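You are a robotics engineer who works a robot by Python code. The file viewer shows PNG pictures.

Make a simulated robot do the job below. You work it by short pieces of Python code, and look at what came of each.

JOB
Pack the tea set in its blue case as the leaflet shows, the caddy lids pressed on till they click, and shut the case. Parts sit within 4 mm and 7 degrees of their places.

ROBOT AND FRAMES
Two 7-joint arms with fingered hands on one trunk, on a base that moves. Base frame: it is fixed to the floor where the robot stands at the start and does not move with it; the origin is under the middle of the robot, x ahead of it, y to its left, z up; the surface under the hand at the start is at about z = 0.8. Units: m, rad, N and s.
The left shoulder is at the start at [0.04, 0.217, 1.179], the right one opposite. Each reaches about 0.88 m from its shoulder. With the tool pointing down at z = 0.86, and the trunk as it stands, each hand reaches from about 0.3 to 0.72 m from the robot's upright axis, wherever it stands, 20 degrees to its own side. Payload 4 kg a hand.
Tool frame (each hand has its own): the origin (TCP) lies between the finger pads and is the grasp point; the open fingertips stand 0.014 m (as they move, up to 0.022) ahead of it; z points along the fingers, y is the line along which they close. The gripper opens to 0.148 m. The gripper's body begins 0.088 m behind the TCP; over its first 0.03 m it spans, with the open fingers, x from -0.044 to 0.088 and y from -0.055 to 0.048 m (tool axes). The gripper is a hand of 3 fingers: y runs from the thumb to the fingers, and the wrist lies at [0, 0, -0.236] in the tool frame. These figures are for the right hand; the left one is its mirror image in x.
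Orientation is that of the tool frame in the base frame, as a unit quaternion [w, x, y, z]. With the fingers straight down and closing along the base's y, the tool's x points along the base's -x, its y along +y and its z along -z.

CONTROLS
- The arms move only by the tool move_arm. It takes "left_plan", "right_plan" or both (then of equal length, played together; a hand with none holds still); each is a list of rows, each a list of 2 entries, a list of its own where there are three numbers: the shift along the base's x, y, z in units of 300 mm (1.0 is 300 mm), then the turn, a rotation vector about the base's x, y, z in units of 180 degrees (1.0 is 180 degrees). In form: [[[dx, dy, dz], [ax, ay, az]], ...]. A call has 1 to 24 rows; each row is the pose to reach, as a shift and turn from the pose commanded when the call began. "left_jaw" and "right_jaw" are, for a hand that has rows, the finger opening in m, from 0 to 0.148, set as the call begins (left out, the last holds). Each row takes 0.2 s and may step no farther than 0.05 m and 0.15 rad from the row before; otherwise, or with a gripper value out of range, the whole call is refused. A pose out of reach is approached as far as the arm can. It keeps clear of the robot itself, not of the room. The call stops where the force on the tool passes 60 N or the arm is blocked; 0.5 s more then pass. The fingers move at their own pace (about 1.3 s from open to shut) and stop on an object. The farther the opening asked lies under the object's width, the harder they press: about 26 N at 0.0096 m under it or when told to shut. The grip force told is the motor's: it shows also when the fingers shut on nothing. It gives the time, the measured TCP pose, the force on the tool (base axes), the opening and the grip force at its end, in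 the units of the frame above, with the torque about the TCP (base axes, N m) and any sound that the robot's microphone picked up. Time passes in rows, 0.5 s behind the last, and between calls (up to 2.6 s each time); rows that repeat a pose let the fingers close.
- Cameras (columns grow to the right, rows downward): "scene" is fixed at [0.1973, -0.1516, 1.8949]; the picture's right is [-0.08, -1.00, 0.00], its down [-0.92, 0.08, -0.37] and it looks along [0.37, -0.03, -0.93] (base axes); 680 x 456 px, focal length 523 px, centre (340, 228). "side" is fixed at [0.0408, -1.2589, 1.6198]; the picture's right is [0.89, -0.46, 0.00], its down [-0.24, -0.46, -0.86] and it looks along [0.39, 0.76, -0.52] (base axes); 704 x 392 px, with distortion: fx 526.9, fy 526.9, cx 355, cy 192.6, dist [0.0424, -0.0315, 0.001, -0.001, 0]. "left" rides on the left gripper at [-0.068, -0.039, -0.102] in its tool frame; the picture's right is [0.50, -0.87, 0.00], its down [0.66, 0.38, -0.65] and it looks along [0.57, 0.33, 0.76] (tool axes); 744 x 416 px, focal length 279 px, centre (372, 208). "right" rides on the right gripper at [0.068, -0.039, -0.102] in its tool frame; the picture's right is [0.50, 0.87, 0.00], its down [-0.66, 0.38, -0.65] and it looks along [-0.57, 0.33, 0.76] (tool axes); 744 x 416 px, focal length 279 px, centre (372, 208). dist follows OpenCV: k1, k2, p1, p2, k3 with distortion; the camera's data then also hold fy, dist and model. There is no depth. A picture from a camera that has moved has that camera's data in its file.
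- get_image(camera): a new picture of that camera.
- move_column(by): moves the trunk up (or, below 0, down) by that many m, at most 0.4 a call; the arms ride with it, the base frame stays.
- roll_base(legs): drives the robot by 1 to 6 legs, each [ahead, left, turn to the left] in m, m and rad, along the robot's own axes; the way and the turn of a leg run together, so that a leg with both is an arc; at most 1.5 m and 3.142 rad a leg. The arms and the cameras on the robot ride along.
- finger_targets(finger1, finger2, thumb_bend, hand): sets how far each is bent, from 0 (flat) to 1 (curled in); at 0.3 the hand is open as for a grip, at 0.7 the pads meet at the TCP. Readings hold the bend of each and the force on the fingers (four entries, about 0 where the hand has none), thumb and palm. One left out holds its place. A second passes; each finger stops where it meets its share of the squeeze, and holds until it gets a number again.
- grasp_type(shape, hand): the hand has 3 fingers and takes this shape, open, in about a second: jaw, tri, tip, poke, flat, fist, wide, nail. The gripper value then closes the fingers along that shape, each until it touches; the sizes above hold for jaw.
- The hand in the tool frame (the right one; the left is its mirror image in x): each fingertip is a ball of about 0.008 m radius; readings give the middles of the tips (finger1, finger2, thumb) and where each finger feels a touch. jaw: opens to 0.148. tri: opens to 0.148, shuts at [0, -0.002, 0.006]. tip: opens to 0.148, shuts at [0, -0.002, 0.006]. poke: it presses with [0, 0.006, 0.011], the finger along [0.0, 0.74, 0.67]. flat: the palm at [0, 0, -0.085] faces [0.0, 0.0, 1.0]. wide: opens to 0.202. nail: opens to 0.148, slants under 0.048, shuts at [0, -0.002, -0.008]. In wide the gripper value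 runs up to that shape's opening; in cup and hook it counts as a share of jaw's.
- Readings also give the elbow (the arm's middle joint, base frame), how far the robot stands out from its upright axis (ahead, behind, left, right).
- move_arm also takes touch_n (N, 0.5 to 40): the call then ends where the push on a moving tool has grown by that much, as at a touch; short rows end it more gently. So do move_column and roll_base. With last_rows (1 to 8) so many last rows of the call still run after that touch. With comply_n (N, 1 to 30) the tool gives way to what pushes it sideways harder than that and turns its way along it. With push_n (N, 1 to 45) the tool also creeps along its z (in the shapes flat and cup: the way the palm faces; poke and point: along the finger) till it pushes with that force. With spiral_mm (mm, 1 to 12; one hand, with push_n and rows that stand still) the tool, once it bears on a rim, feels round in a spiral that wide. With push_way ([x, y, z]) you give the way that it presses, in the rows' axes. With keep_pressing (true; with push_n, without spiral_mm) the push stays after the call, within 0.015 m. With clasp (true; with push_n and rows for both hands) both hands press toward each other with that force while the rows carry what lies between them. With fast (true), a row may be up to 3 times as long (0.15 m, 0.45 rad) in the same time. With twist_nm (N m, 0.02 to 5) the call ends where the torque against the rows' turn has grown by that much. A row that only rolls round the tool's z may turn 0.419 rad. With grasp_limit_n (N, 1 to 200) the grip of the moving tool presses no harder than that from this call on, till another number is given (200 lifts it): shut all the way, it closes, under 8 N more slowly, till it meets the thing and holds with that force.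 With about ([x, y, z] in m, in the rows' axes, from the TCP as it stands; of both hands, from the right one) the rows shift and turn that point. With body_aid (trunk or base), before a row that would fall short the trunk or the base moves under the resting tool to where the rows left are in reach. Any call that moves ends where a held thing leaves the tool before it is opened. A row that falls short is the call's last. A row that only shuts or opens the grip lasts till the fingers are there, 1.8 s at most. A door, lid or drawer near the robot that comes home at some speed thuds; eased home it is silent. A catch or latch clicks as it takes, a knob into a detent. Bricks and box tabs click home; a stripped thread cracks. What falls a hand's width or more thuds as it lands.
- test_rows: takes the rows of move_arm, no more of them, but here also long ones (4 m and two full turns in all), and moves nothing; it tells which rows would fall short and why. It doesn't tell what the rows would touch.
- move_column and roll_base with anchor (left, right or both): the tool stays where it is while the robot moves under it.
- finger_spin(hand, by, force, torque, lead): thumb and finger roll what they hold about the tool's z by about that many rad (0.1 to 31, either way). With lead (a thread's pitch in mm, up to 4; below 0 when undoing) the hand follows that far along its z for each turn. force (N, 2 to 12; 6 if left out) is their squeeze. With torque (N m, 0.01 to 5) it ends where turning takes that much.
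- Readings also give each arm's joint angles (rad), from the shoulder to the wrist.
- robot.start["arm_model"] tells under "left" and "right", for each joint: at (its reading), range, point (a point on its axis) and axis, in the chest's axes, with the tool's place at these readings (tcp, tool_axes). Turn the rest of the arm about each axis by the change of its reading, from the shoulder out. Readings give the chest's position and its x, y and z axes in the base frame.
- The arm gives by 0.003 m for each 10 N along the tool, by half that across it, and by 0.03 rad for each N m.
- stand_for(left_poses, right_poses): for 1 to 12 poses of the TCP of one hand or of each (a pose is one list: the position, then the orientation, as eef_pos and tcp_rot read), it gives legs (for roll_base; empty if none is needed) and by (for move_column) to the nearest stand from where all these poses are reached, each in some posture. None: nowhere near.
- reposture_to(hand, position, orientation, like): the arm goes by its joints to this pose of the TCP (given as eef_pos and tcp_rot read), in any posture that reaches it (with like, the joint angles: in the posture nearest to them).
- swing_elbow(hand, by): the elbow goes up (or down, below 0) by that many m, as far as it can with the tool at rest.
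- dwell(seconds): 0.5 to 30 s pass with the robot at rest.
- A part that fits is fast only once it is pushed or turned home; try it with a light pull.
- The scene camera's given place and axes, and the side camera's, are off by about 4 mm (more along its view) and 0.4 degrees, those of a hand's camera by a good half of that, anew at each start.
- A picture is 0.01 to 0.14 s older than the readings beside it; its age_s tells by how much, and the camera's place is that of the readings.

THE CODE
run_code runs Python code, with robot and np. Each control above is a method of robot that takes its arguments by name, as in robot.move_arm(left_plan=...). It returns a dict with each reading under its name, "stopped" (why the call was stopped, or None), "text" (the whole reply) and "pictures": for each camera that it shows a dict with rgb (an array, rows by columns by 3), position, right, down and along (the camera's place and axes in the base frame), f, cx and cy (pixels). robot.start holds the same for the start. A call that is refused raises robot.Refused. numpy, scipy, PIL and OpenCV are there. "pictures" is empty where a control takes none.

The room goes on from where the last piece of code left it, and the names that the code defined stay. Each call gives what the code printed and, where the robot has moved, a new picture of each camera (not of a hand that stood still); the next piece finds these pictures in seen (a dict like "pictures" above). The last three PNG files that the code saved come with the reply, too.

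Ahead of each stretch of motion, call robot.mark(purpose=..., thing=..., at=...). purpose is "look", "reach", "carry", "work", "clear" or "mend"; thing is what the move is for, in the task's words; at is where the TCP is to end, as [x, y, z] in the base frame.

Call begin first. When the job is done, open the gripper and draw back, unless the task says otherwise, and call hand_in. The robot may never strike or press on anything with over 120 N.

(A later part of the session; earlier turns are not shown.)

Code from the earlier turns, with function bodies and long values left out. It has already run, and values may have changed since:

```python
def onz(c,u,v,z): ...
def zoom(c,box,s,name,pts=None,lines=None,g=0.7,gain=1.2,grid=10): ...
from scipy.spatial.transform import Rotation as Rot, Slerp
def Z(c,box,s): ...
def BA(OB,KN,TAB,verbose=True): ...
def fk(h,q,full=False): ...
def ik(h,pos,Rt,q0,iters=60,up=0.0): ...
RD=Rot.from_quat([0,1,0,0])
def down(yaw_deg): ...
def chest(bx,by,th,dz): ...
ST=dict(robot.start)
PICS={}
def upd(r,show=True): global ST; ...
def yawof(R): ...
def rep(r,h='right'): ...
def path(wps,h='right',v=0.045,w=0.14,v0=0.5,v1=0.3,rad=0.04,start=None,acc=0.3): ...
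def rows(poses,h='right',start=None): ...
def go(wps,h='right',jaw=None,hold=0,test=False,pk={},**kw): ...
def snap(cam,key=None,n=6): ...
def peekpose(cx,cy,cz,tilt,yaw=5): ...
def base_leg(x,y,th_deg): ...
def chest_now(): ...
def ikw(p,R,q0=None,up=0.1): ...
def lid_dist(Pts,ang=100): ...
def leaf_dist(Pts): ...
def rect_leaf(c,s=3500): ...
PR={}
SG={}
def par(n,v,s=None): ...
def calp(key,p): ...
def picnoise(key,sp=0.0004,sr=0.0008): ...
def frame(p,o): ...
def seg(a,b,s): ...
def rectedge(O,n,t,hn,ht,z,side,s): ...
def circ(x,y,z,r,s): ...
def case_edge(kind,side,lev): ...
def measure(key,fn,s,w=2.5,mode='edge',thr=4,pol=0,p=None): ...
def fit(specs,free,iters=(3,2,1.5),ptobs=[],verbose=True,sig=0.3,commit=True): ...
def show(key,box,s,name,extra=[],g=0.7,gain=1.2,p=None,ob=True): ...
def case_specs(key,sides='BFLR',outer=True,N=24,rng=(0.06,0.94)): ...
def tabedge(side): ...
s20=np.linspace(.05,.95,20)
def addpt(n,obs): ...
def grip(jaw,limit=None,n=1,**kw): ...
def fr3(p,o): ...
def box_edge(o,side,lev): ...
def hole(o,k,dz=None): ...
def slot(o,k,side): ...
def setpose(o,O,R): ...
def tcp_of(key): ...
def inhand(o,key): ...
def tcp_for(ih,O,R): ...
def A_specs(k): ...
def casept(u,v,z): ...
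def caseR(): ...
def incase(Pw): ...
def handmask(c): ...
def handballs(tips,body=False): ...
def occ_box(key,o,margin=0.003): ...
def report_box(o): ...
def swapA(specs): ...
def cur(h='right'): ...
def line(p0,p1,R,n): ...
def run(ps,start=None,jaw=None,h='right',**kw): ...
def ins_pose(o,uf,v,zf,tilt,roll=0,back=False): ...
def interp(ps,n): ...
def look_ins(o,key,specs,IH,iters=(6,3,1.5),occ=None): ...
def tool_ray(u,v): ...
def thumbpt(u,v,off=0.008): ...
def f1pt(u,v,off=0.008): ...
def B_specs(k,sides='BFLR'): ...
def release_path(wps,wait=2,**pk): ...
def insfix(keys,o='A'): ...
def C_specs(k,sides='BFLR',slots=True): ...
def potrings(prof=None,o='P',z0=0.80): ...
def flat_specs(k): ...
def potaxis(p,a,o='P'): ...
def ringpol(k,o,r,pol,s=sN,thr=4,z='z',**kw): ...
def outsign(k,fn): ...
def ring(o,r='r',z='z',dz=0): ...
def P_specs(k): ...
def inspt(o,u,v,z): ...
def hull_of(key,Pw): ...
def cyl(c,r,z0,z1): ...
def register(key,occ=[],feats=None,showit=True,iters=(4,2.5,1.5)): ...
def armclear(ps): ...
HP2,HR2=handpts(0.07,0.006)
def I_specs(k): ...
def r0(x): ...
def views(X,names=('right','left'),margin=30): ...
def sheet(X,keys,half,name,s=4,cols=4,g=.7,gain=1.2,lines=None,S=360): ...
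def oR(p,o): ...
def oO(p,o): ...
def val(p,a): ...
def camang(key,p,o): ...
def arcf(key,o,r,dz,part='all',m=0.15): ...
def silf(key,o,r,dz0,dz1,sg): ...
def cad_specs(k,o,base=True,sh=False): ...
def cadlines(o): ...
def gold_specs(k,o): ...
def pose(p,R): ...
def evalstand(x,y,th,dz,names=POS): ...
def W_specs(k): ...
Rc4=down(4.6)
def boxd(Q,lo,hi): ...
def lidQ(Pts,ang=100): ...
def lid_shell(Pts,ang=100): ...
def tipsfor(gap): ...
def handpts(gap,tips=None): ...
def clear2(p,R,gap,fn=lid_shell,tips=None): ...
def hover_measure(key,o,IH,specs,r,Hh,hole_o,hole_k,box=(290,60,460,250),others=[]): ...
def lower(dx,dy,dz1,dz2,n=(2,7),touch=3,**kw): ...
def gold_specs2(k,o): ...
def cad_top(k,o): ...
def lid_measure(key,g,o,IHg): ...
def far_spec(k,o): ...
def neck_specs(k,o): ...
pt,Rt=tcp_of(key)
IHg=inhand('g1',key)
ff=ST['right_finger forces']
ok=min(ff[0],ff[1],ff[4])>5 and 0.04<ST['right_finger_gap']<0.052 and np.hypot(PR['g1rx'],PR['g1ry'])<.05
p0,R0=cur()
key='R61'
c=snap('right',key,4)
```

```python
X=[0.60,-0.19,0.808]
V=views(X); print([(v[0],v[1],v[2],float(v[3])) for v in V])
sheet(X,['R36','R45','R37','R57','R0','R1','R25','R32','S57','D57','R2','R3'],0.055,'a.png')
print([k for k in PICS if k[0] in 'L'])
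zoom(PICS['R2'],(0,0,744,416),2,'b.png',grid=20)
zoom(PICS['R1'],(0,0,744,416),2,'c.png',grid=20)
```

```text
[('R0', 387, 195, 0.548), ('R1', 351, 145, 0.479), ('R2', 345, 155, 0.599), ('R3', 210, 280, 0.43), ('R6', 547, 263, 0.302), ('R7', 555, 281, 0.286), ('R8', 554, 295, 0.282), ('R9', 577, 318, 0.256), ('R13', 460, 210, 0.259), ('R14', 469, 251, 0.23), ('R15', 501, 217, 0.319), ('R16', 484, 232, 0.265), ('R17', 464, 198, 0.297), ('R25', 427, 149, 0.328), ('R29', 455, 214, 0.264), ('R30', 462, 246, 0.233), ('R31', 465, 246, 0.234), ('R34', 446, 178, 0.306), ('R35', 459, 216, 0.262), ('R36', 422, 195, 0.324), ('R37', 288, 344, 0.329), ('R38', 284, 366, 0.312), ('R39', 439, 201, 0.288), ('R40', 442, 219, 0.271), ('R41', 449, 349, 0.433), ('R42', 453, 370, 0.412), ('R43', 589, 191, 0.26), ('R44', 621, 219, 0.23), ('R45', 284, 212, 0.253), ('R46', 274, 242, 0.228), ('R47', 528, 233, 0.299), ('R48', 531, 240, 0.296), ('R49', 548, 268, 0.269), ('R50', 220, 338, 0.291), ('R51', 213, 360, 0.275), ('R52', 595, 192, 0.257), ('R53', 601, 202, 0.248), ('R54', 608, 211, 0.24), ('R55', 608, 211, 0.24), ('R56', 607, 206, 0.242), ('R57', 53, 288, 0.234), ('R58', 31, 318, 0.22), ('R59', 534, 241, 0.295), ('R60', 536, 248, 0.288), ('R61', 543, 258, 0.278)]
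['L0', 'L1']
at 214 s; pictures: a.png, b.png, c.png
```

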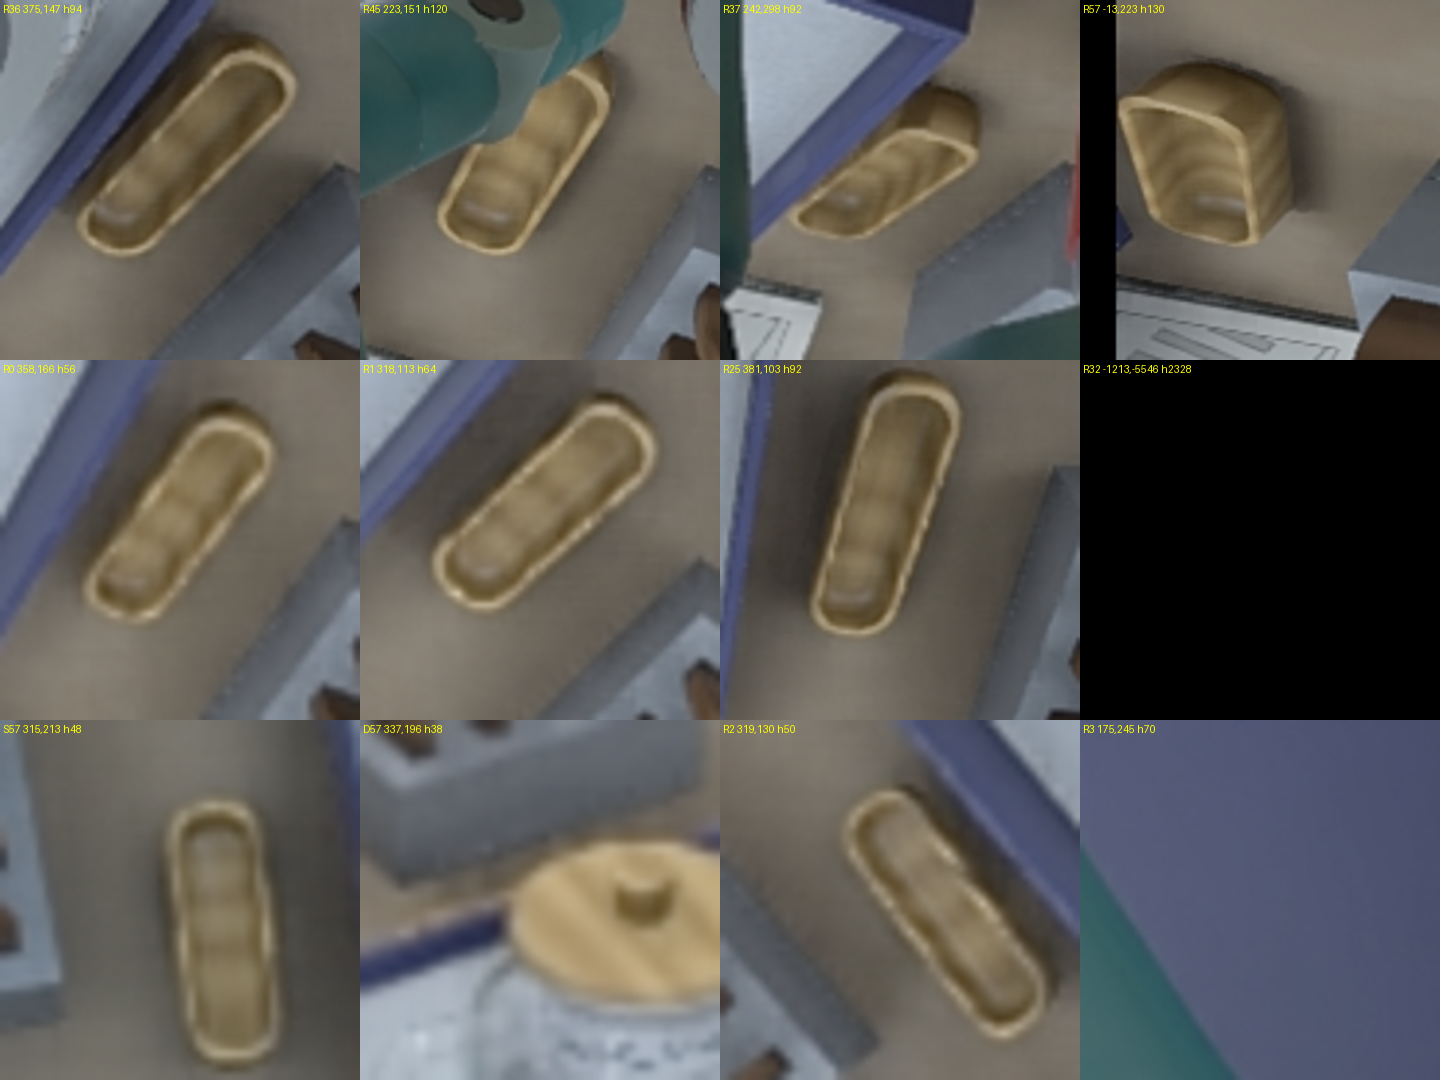

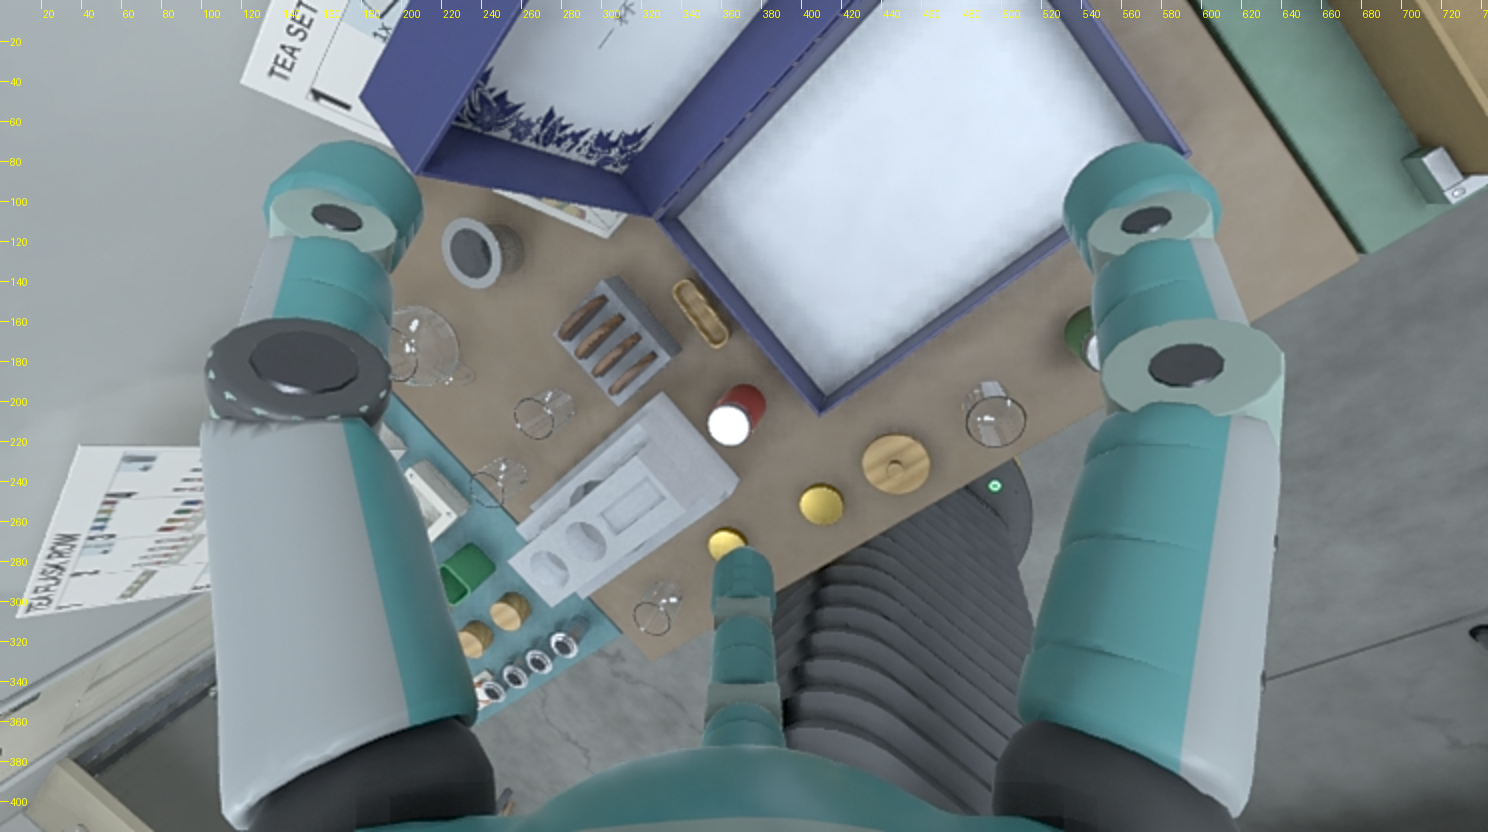

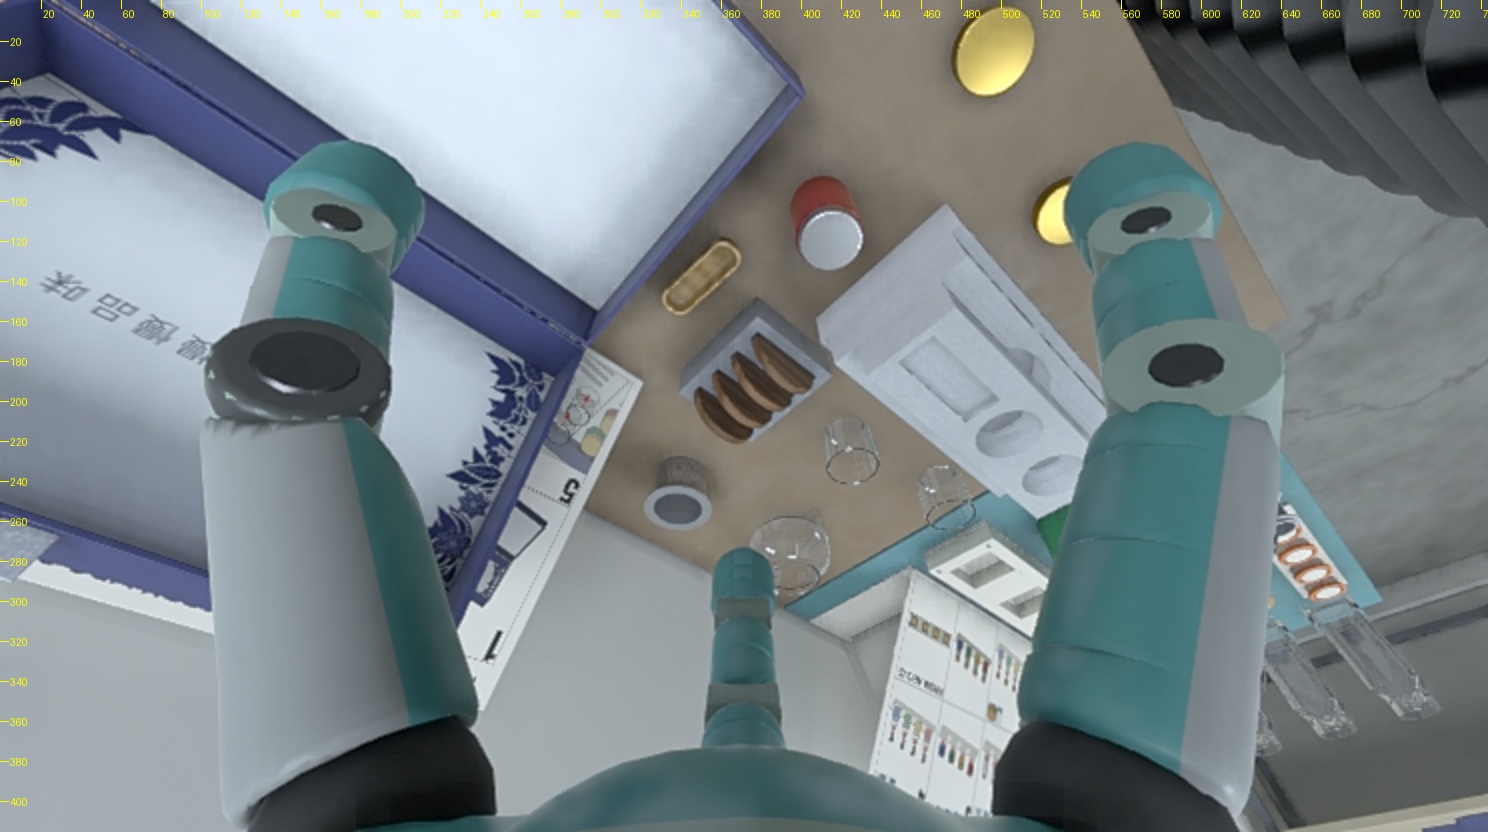

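```python
def stad(a,b,e,s,pw=2.0):
    """rounded outline; s in 0..1; sides: 0-.25 left side, .25-.5 back end, .5-.75 right side, .75-1 front end"""
    s=np.asarray(s)%1.0; x=np.zeros_like(s); y=np.zeros_like(s); L=a-e
    for q in range(4):
        m=(s>=q*.25)&(s<(q+1)*.25); t=(s[m]-q*.25)*4
        if q==0: x[m]=-L+2*L*t; y[m]=b
        elif q==2: x[m]=L-2*L*t; y[m]=-b
        else:
            sg=1 if q==1 else -1; an=np.pi*t; x[m]=sg*(L+e*np.abs(np.sin(an))**(2/pw)); y[m]=sg*b*np.sign(np.cos(an))*np.abs(np.cos(an))**(2/pw)
    return x,y
def scoop_curve(a,b,e,dz=0):
    def f(p,s):
        O,R=fr3(p,'sp'); x,y=stad(val(p,a),val(p,b),val(p,e),s); return O+R.apply(np.stack([x,y,-val(p,dz)*np.ones_like(x)],1))
    return f
c=calp('S57',PR); e1=onz(c,343.3,223.5,.818); e2=onz(c,346.2,259.3,.818); print(e1,e2)
for n,v in dict(spx=(e1[0]+e2[0])/2,spy=(e1[1]+e2[1])/2,spz=.818,spa=np.arctan2(*(e1-e2)[[1,0]]),sprx=0,spry=0,spA=.039,spB=.013,spE=.011).items(): par(n,v)
s48=(np.arange(48)+.5)/48
ks=['R36','R45','R37','R57','R0','R1','R25','S57','R2']
for k in ks:
    PICS[k]['occ']=[]; PICS[k]['mask']=handmask(PICS[k])
sp=[(k,'rim',scoop_curve('spA','spB','spE'),s48,dict(thr=2,mode='bright')) for k in ks]
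fit(sp,['spx','spy','spz','spa','spA','spB','spE'],iters=(4,3,2,1.5),verbose=2)
sheet(oO(PR,'sp'),ks,0.055,'a.png',lines=[scoop_curve('spA','spB','spE')(PR,np.linspace(0,1,80))],cols=5,S=300)
X=[0.65,-0.09,0.83]
sheet(X,['R36','R45','R0','R1','R25','R2','S57','D57','R34','R43','R52','S36'],0.09,'b.png')
```

```text
[ 0.6293 -0.2017  0.818 ] [ 0.5457 -0.2003  0.818 ]
spx=0.5904(0.2), spy=-0.2005(0.1), spz=0.8156(0.1), spa=0.0133(3.8), spA=0.0387(0.2), spB=0.0120(0.1), spE=0.0103(0.8)
R36 rim n48 -0.09/0.12; R45 rim n33 0.35/0.50; R37 rim n34 0.01/0.29; R57 rim n44 0.07/0.35; R0 rim n48 -0.09/0.09; R1 rim n48 -0.00/0.08; R25 rim n48 0.03/0.17; S57 rim n48 0.01/0.09; R2 rim n48 -0.08/0.06
at 214 s; pictures: a.png, b.png
```

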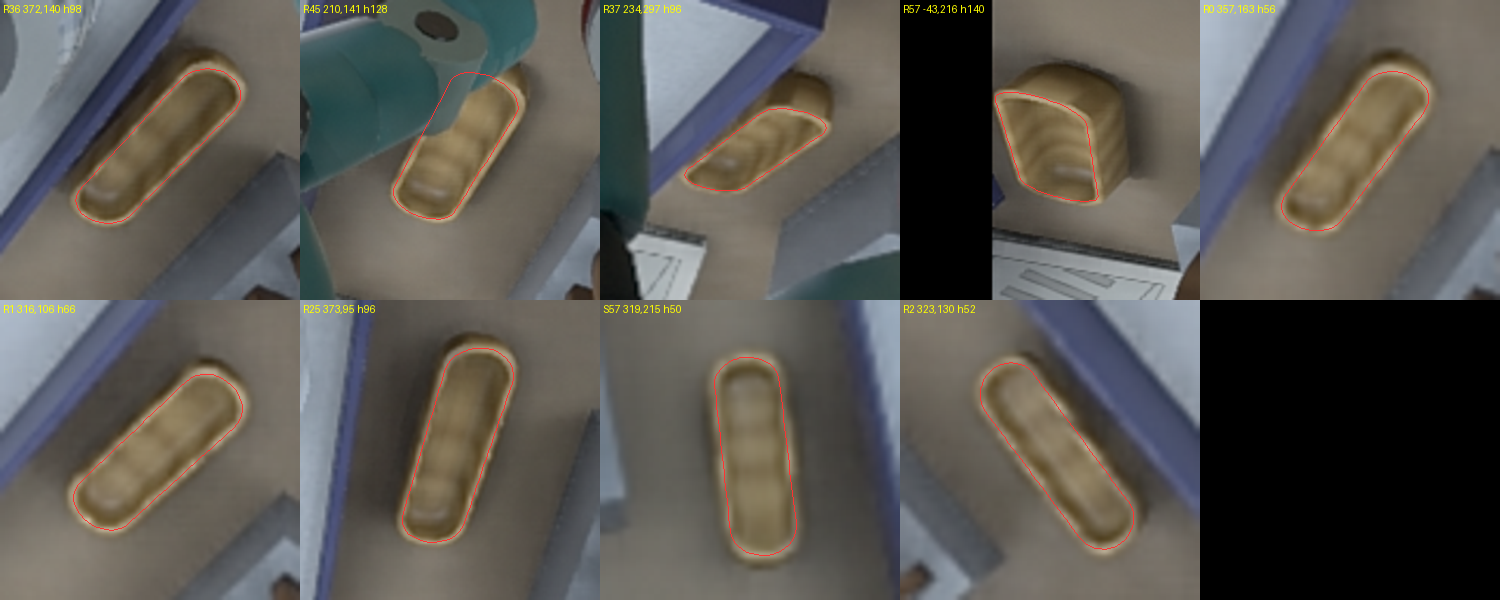

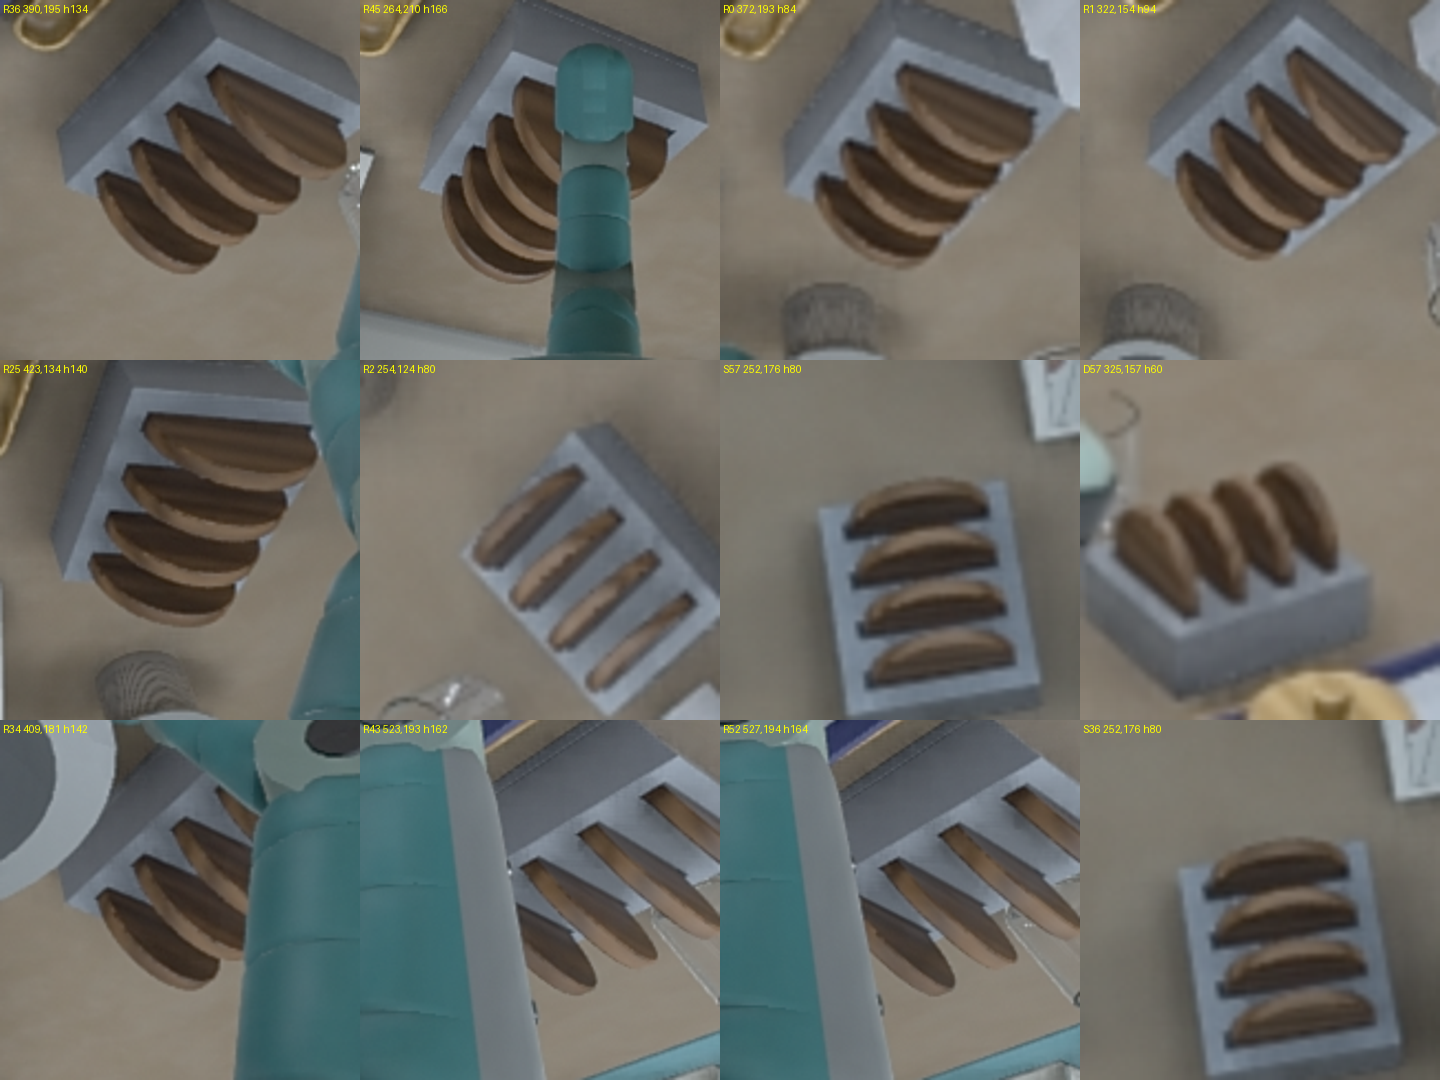

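```python
c=calp('S57',PR)
def px(k,box0,h,pts,S=360): return [(box0[0]+x*h/S-.5,box0[1]+y*h/S-.5) for x,y in pts]
cs=px('S57',(252,176),80,[(98,148),(284,122),(318,322),(125,352)]); Q=np.array([onz(c,u,v,.835) for u,v in cs]); print(Q)
ctr=Q.mean(0); ax=(Q[0]+Q[1]-Q[2]-Q[3])/2
for n,v in dict(rkx=ctr[0],rky=ctr[1],rkz=.835,rka=np.arctan2(ax[1],ax[0]),rkrx=0,rkry=0,rkA=np.linalg.norm(ax)/2,rkB=np.linalg.norm(Q[0]-Q[1])/2).items(): par(n,v)
def rk_edge(side,z=None):
    def f(p,s):
        O,R=fr3(p,'rk'); t=2*np.asarray(s)-1; A,B=p['rkA'],p['rkB']; o=np.ones_like(t)
        x,y={'B':(A*o,B*t),'F':(-A*o,B*t),'L':(A*t,B*o),'R':(A*t,-B*o)}[side]
        P_=O+R.apply(np.stack([x,y,0*o],1))
        if z: P_[:,2]=z
        return P_
    return f
sp=[(k,'rk'+sd,rk_edge(sd),s20,dict(thr=3)) for k,sds in (('S57','FLR'),('R36','RF'),('R1','RFL'),('R0','RF'),('R25','RF'),('R2','FLRB'),('D57','FR'),('R45','R')) for sd in sds]
fit(sp,['rkx','rky','rkz','rka','rkA','rkB'],iters=(4,2.5,1.5),verbose=2)
par('coR',.035); par('coT',.0065)
def co_frame(p,o):
    R=Rot.from_euler('z',p[o+'a'])*Rot.from_euler('y',p[o+'t']); return oO(p,o),R
def co_ring(o,face,lo=-80,hi=80):
    def f(p,s):
        O,R=co_frame(p,o); an=np.radians(lo+(hi-lo)*np.asarray(s)); return O+R.apply(np.stack([face*p['coT']/2*np.ones_like(an),p['coR']*np.sin(an),p['coR']*np.cos(an)],1))
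    return f
O,R=fr3(PR,'rk')
for i in range(4):
    q=O+R.apply([(i-1.5)*.0265,0,0])
    for n,v in dict(x=q[0],y=q[1],z=.838,a=PR['rka'],t=0).items(): par('c%d'%i+n,v)
    SG['c%da'%i]=(PR['rka'],.02); SG['c%dt'%i]=(0,.05)
s=np.linspace(0,1,40)
sheet([0.64,-0.10,0.84],['R36','R45','R0','R1','R25','R2','S57','D57','R34','R43','R52','R50'],0.08,'a.png',lines=[rk_edge(sd)(PR,s) for sd in 'FLRB']+[co_ring('c%d'%i,f)(PR,s) for i in range(4) for f in(1,-1)])
```

```text
[[ 0.672  -0.0502  0.835 ]
 [ 0.6779 -0.1421  0.835 ]
 [ 0.5722 -0.1508  0.835 ]
 [ 0.5653 -0.0585  0.835 ]]
rkx=0.6195(0.2), rky=-0.1012(0.1), rkz=0.8351(0.2), rka=0.0863(2.0), rkA=0.0523(0.2), rkB=0.0461(0.1)
S57 rkF n20 0.03/0.05; S57 rkL n20 -0.12/0.04; S57 rkR n20 -0.07/0.06; R36 rkR n20 0.05/0.06; R36 rkF n14 0.18/0.06; R1 rkR n20 -0.01/0.04; R1 rkF n20 0.03/0.01; R1 rkL n13 0.05/0.01; R0 rkR n20 -0.09/0.02; R0 rkF n19 -0.00/0.04; R25 rkR n20 -0.08/0.04; R25 rkF n10 -0.25/0.08; R2 rkF n20 -0.10/0.05; R2 rkL n17 0.01/0.13; R2 rkR n20 0.00/0.02; R2 rkB n9 0.05/0.50; D57 rkF n20 0.06/0.03; D57 rkR n17 -0.13/0.08; R45 rkR n20 0.93/0.05
at 214 s; pictures: a.png
```

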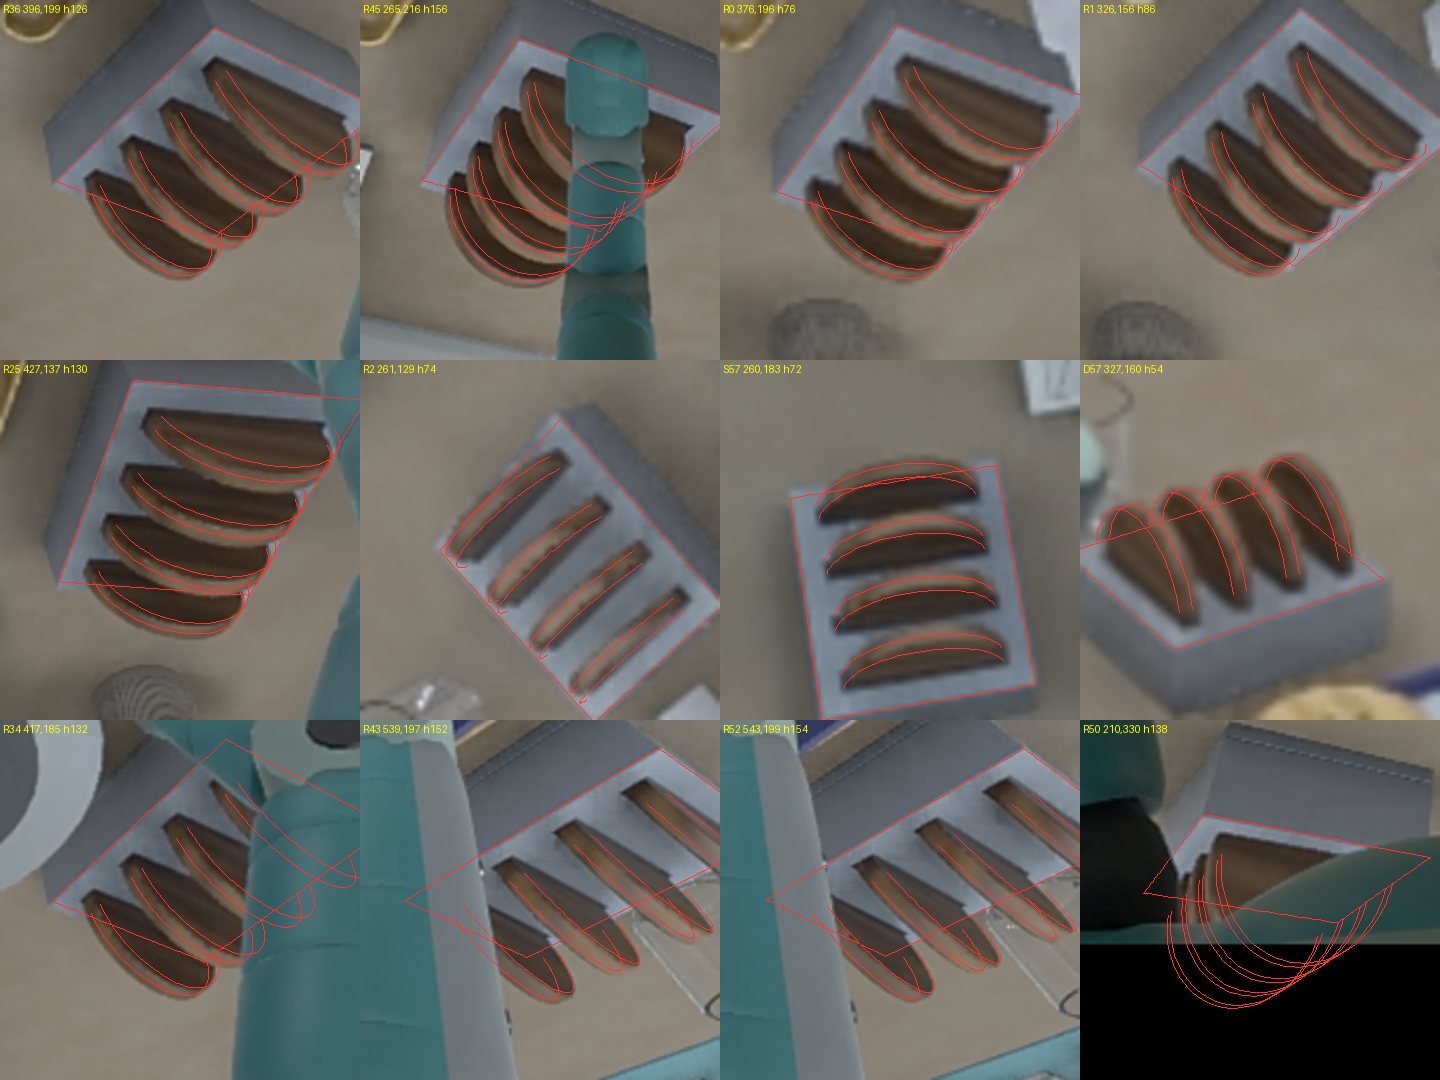

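```python
O,R=fr3(PR,'rk')
for i in range(4):
    q=O+R.apply([(i-1.5)*.0265+.002,-0.002,0]); PR['c%dx'%i]=q[0]; PR['c%dy'%i]=q[1]; PR['c%dz'%i]=.8365
PR['coR']=.034
ks=['R36','R0','R1','R25','S57','R34','R43','R45','D57','R2']
for k in ks:
    if PICS[k]['name']=='right': PICS[k]['occ']=[]; PICS[k]['mask']=handmask(PICS[k])
sp=[(k,'c%d%+d'%(i,f),co_ring('c%d'%i,f,-65,65),s20,dict(thr=2.5,sig=.4)) for k in ks for i in range(4) for f in(1,-1) if not(k in('R2',) )]
fit(sp,['c%d%s'%(i,a) for i in range(4) for a in 'xyzt']+['coR','coT'],iters=(2,1.5,1.2,1),verbose=1)
sheet([0.63,-0.10,0.845],['R36','R45','R0','R1','R25','R2','S57','D57','R34','R43','R52','R46'],0.07,'a.png',lines=[co_ring('c%d'%i,f)(PR,s) for i in range(4) for f in(1,-1)])
for i in range(4): print(R.inv().apply(oO(PR,'c%d'%i)-O))
```

```text
c0x=0.5817(0.3), c0y=-0.1072(0.2), c0z=0.8425(0.4), c0t=0.0174(12.8), c1x=0.6090(0.4), c1y=-0.1047(0.2), c1z=0.8424(0.4), c1t=-0.0354(13.7), c2x=0.6349(0.4), c2y=-0.1025(0.2), c2z=0.8425(0.4), c2t=-0.0362(14.0), c3x=0.6607(0.4), c3y=-0.1001(0.2), c3z=0.8423(0.4), c3t=-0.0366(13.7), coR=0.0332(0.3), coT=0.0080(0.1)
[-0.0382 -0.0027  0.0074]
[-0.0108 -0.0026  0.0073]
[ 0.0152 -0.0026  0.0074]
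[ 0.0411 -0.0025  0.0073]
at 214 s; pictures: a.png
```

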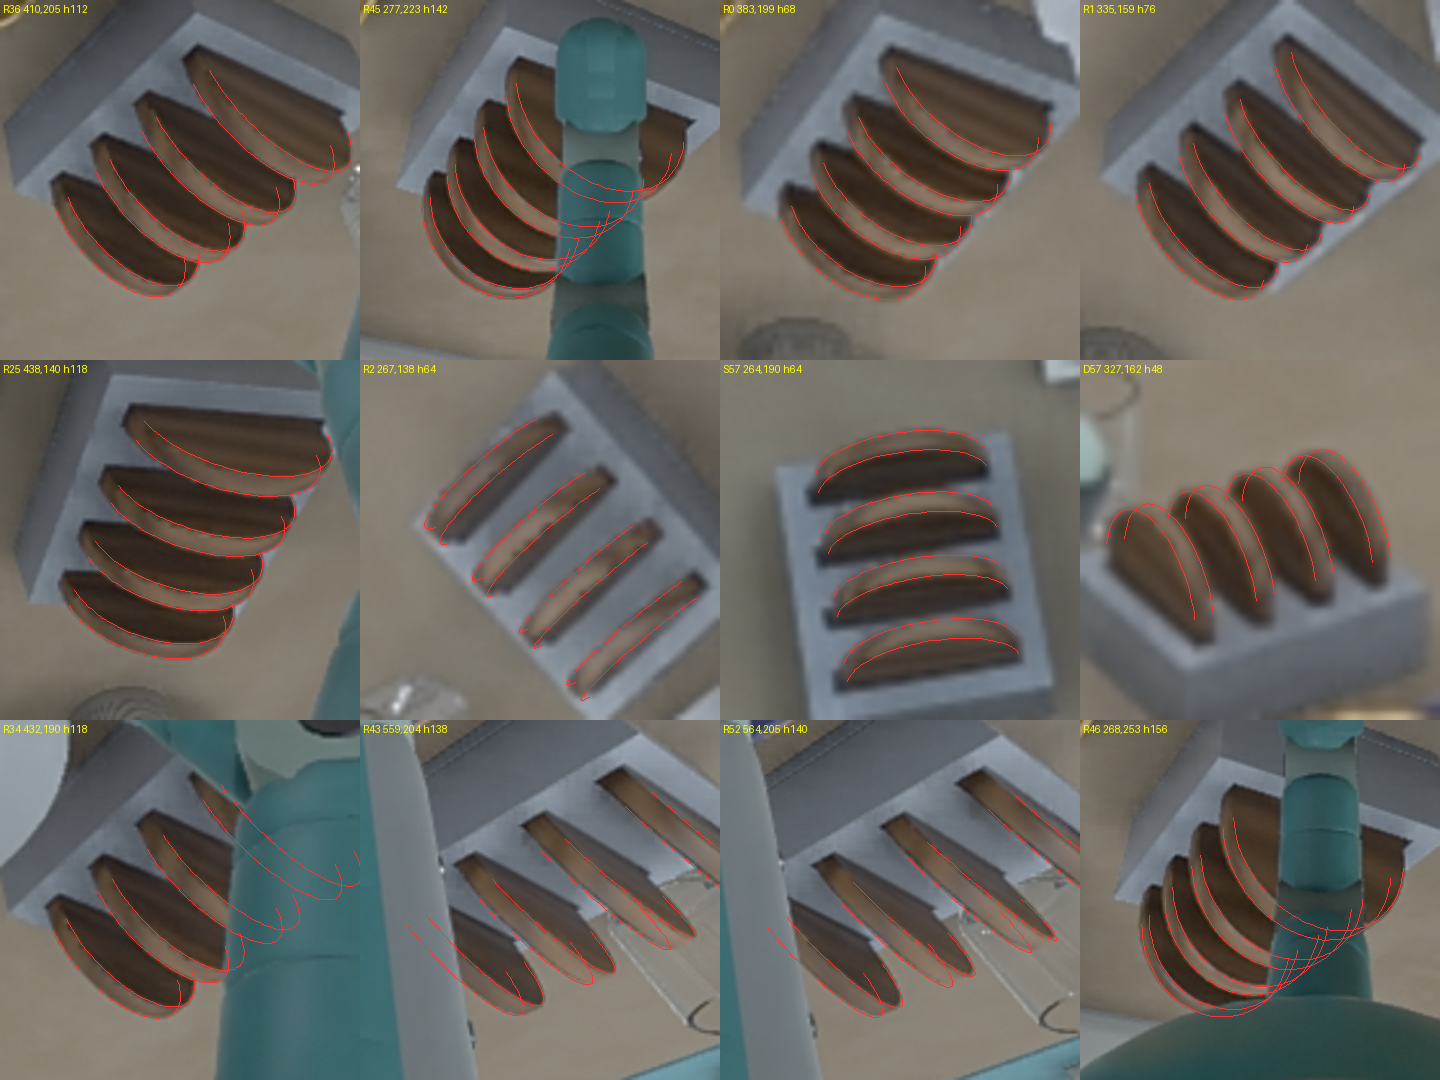

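```python
Rcam=np.array([[.5,.866,0],[-.655,.378,-.655],[-.567,.327,.756]]); pcam=np.array([.0695,-.0405,-.104])
def on_plane(u,v,n,d):
    r=Rcam.T@np.array([(u-372)/279.2,(v-208)/279.2,1]); t=(d-pcam@n)/(r@n); return pcam+t*r
for k,kn,ds in (('R39',(243.5,195),(326,176)),('R37',(212,185),(302,165)),('R47',(205,185),(294,163)),('R57',(172,181),(268,152)),('R36',(142,181),(233,138))):
    print(k,PICS[k]['st']['right_fingertips'][2],'knuckle',on_plane(*kn,np.array([1,0,0]),.0105),'distal',on_plane(*ds,np.array([1,0,0]),.0095))
zoom(PICS['D57'],(205,165,275,235),12,'a.png'); zoom(PICS['D41'],(280,220,370,330),9,'b.png')
```

```text
R39 [-0.0003, -0.0133, 0.0062] knuckle [ 0.0105 -0.0474 -0.0435] distal [ 0.0095 -0.0258 -0.0172]
R37 [0.0, -0.0238, 0.0057] knuckle [ 0.0105 -0.0553 -0.0442] distal [ 0.0095 -0.0353 -0.0171]
R47 [0.0004, -0.0283, 0.0055] knuckle [ 0.0105 -0.0566 -0.0452] distal [ 0.0095 -0.0381 -0.018 ]
R57 [0.0001, -0.0398, 0.0059] knuckle [ 0.0105 -0.0631 -0.0479] distal [ 0.0095 -0.0474 -0.0184]
R36 [0.0, -0.0565, 0.006] knuckle [ 0.0105 -0.0678 -0.0512] distal [ 0.0095 -0.0588 -0.0193]
at 214 s; pictures: a.png, b.png
```

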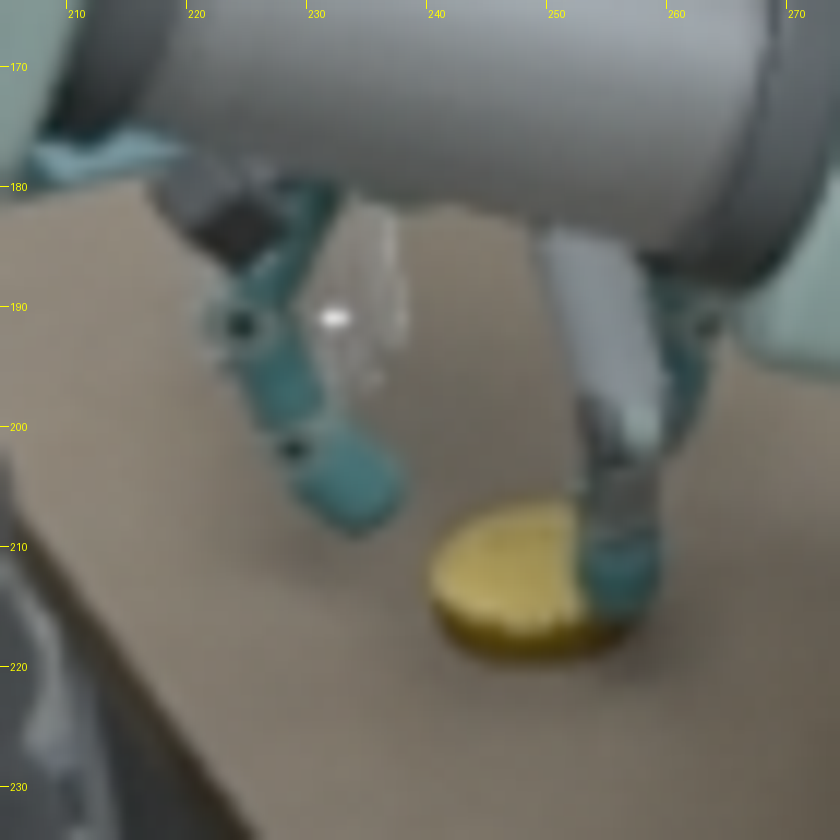

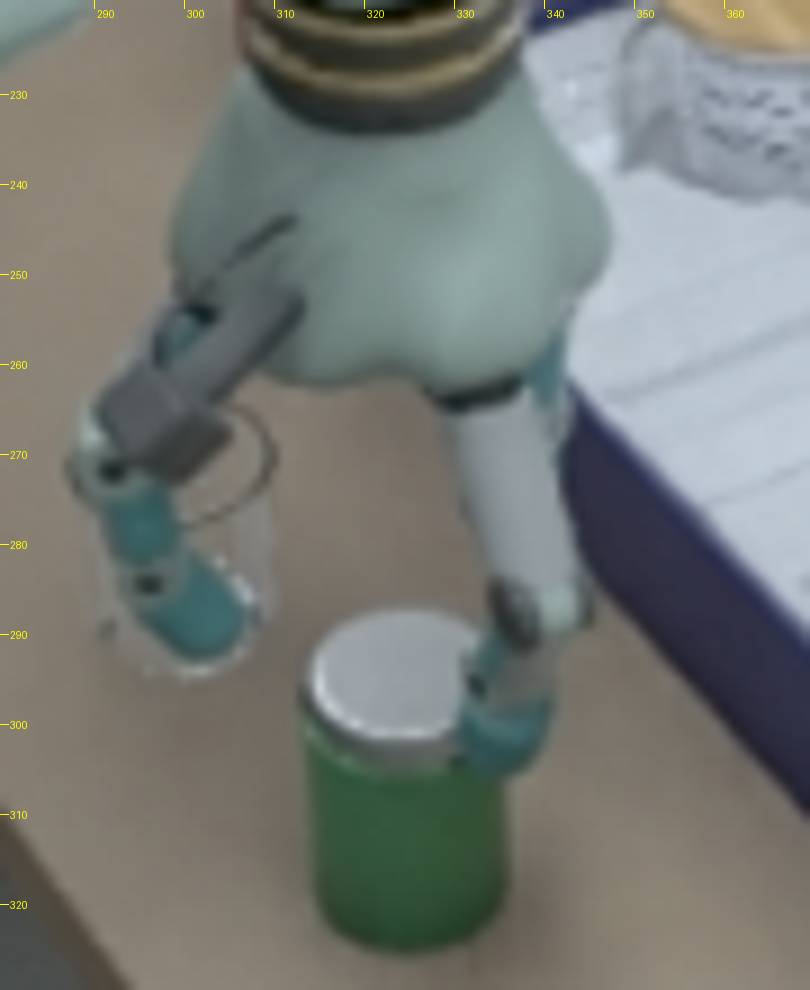

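```python
def finger_balls(t):
    r=np.linalg.norm(t[:2]); u=t[:2]/r; X_=[.008,.0133,.0238,.0283,.0398,.0565,.082]
    k=np.r_[u*np.interp(r,X_,[.044,.0474,.0545,.0570,.0631,.0678,.068]),np.interp(r,X_,[-.043,-.0435,-.0442,-.0452,-.0479,-.0512,-.05])]
    d=np.r_[u*np.interp(r,X_,[.021,.0258,.035,.0385,.0474,.0588,.076]),-.018]; b=np.r_[u*.036,-.088]; out=[]
    for f in np.linspace(0,1,10): out+=[(b+(k-b)*f,.0115),(k+(d-k)*f,.011-.0015*f),(d+(t-d)*f,.0098-.0012*f)]
    return out
def handpts(gap,tips=None):
    B=sum([finger_balls(t) for t in (tipsfor(gap) if tips is None else tips)],[]); P_=np.array([b[0] for b in B]); r_=np.array([b[1] for b in B])
    body=HP2[30:].copy(); br=HR2[30:].copy(); m=body[:,2]<-0.2; body[m,:2]*=0.85
    return np.vstack([P_,body]),np.r_[r_,br]
def d_case(P_):
    Q=np.array([incase(p) for p in P_]); return np.min([boxd(Q,[-.124,.170,.8],[.124,.174,.854]),boxd(Q,[-.124,-.174,.8],[.124,-.170,.854]),boxd(Q,[-.124,-.174,.8],[-.120,.174,.854]),boxd(Q,[.120,-.174,.8],[.124,.174,.854])],0)
def d_rack(P_):
    O,R=fr3(PR,'rk'); return boxd(R.inv().apply(P_-O),[-.0525,-.0462,-.035],[.054,.0462,0])
def d_disc(P_,O,R,r=.0333,t=.004):
    Q=R.inv().apply(P_-O); return np.hypot(np.maximum(np.abs(Q[:,0])-t,0),np.maximum(np.hypot(Q[:,1],Q[:,2])-r,0))
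def d_co(P_,idx=range(4)): return np.min([d_disc(P_,*co_frame(PR,'c%d'%i)) for i in idx],0)
def d_cyl(P_,c,r,z0,z1): return np.hypot(np.maximum(np.hypot(P_[:,0]-c[0],P_[:,1]-c[1])-r,0),np.maximum(np.maximum(P_[:,2]-z1,z0-P_[:,2]),0))
def d_pot(P_):
    Q=np.array([incase(p) for p in P_]); c=[.566,-.31]
    return np.min([d_cyl(P_,c,.048,.84,.868),d_cyl(P_,c,.037,.84,.891),d_cyl(P_,c,.009,.84,.904),boxd(Q,[-.09,.100,.84],[.09,.117,.885])],0)
def d_cad(P_): return np.minimum(d_cyl(P_,[.654,-.4015],.0245,.84,.885),d_cyl(P_,[.5824,-.4074],.0245,.84,.885))
def clr(p,R,gap,fns=(d_case,d_rack,d_co,d_pot,d_cad,lid_shell),tips=None):
    P_,r_=handpts(gap,tips); W=np.array(p)+R.apply(P_); return {f.__name__:round(float((f(W)-r_).min())*1000,1) for f in fns}
SP=oO(PR,'sp')
for yw in(1,10,20):
  for tilt in(0,-5):
    R_=Rot.from_euler('x',tilt,degrees=True)*down(yw)
    print(yw,tilt,clr(SP+[0,.004,.0145],R_,0.008))
for dx,dy in((-.05,.02),(-.06,.022),(-.065,.028)):
    print(dx,dy,clr([SP[0]+dx,SP[1]+dy+.007,.818],down(1),0.056))
print('place',clr(inspt('A',-.07,.006,.860),Rc4,0.056), {k:round(PR[k],4) for k in PR if k.startswith('s1') or k[:2] in('t1','t2','t3','t4')})
```

```text
1 0 {'d_case': 1.9, 'd_rack': 25.5, 'd_co': 31.7, 'd_pot': 12.7, 'd_cad': 128.6, 'lid_shell': 63.7}
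1 -5 {'d_case': 6.1, 'd_rack': 23.8, 'd_co': 27.4, 'd_pot': 17.3, 'd_cad': 132.5, 'lid_shell': 67.5}
10 0 {'d_case': 2.0, 'd_rack': 24.9, 'd_co': 26.4, 'd_pot': 16.1, 'd_cad': 129.8, 'lid_shell': 63.2}
10 -5 {'d_case': 6.2, 'd_rack': 22.4, 'd_co': 22.1, 'd_pot': 20.5, 'd_cad': 133.8, 'lid_shell': 65.9}
20 0 {'d_case': 2.8, 'd_rack': 21.7, 'd_co': 20.2, 'd_pot': 21.5, 'd_cad': 119.4, 'lid_shell': 62.9}
20 -5 {'d_case': 6.9, 'd_rack': 18.9, 'd_co': 15.5, 'd_pot': 25.6, 'd_cad': 130.2, 'lid_shell': 66.4}
-0.05 0.02 {'d_case': 4.6, 'd_rack': -9.7, 'd_co': -3.6, 'd_pot': 19.8, 'd_cad': 141.6, 'lid_shell': 116.2}
-0.06 0.022 {'d_case': 6.7, 'd_rack': -7.2, 'd_co': -5.8, 'd_pot': 25.3, 'd_cad': 146.1, 'lid_shell': 126.0}
-0.065 0.028 {'d_case': 12.1, 'd_rack': -3.0, 'd_co': -8.6, 'd_pot': 32.8, 'd_cad': 153.3, 'lid_shell': 133.0}
place {'d_case': 9.5, 'd_rack': 220.8, 'd_co': 228.9, 'd_pot': 19.0, 'd_cad': 12.3, 'lid_shell': 138.5} {'s1u': np.float64(-0.071), 's1v': 0, 's1W': 0.083, 's1L': np.float64(0.0301), 't1u': np.float64(-0.0352), 't1v': np.float64(-0.0003), 't1W': np.float64(0.0072), 't1L': np.float64(0.0727), 't2u': np.float64(-0.0585), 't2v': np.float64(-0.0002), 't2W': np.float64(0.0064), 't2L': np.float64(0.0721), 't3u': np.float64(-0.081), 't3v': np.float64(-0.0), 't3W': np.float64(0.0073), 't3L': np.float64(0.0724), 't4u': np.float64(-0.1038), 't4v': np.float64(-0.0001), 't4W': np.float64(0.008), 't4L': np.float64(0.0721)}
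at 214 s; pictures: none, as the robot has not moved
```

```python
Rs=Rot.from_euler('x',-4,degrees=True)*down(1)
print(clr([SP[0]-.085,SP[1]+.021+.007,.818],down(1),0.056), clr(SP+[0,.003,.0145],Rs,0.004))
p0,R0=cur()
robot.mark(purpose='reach',thing='scoop',at=[float(SP[0]),float(SP[1]+.003),0.830])
ps=release_path([(p0+[0,0,0.055],Rc4,0.03),([SP[0],SP[1]-.03,0.935],Rs)],wait=1,v0=0.3,v1=1.0)
print([min(clr(p,R,0.06).values()) for p,R in ps])
r=run(ps,jaw=0.060)
ps=path([(SP+[0,.005,.105],Rs,0.03),(SP+[0,.004,.034],Rs)],v=0.03,v0=1.0)
print([min(clr(p,R,max(0.004,0.06-0.022*i)).values()) for i,(p,R) in enumerate(ps)])
r=run(ps,jaw=0.004)
key='R62'; c=snap('right',key,6); picnoise(key); PICS[key]['mask']=handmask(c)
fit([(key,'rim',scoop_curve('spA','spB','spE'),s48,dict(thr=2,mode='bright'))],['spx','spy','spa'],iters=(4,3,2),verbose=2,commit=False); show(key,(250,60,500,280),4,'a.png'); print(tcp_of(key)[0],SP)
```

```text
{'d_case': 7.5, 'd_rack': 14.8, 'd_co': 12.2, 'd_pot': 37.4, 'd_cad': 153.7, 'lid_shell': 147.8} {'d_case': 5.5, 'd_rack': 25.9, 'd_co': 29.8, 'd_pot': 16.5, 'd_cad': 132.0, 'lid_shell': 66.2}
[3.2, 4.1, 22.3, 36.2, 19.9, 24.7, 24.1, 33.6]
t 216.9 stopped: None | pos [ 0.589  -0.2299  0.9346] yaw 0.9 z [-0.001 -0.07  -0.998] F [0.0, -0.8, -1.5] M [-0.03, -0.03, 0.02] gap 0.0597 grip 0.0 ff [0.0, 0.1, 0.0, 0.0, 0.0, 0.1]
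   q [ 1.41  0.75 -1.35  1.54 -2.48  2.15  1.78] tips [[0.033, 0.0186, 0.0067], [-0.0326, 0.019, 0.006], [-0.0001, -0.0378, 0.0062]]
   >> right joints allow a turn about the tool's z of: [1.396, -5.061]
[33.2, 38.6, 25.9, 23.0, 18.7]
t 218.4 stopped: None | pos [ 0.5922 -0.1963  0.8493] yaw 0.9 z [-0.001 -0.068 -0.998] F [0.0, 0.0, -0.6] M [-0.04, 0.01, -0.01] gap 0.0078 grip 5.5 ff [0.0, 0.0, 0.1, 0.1, 0.1, 0.0]
   q [ 1.24  0.64 -1.33  1.45 -2.54  2.    1.88] tips [[0.0063, 0.0032, 0.0041], [-0.0074, 0.0037, 0.0045], [-0.0004, -0.0091, 0.0043]]
   >> right joints allow a turn about the tool's z of: [1.222, -5.061]
spx=0.5912(0.1), spy=-0.1992(0.2), spa=0.0097(12.9)
R62 rim n25 0.20/0.61
[ 0.5918 -0.1939  0.849 ] [ 0.5904 -0.2005  0.8156]
at 218 s; pictures: scene, right, side, a.png
```

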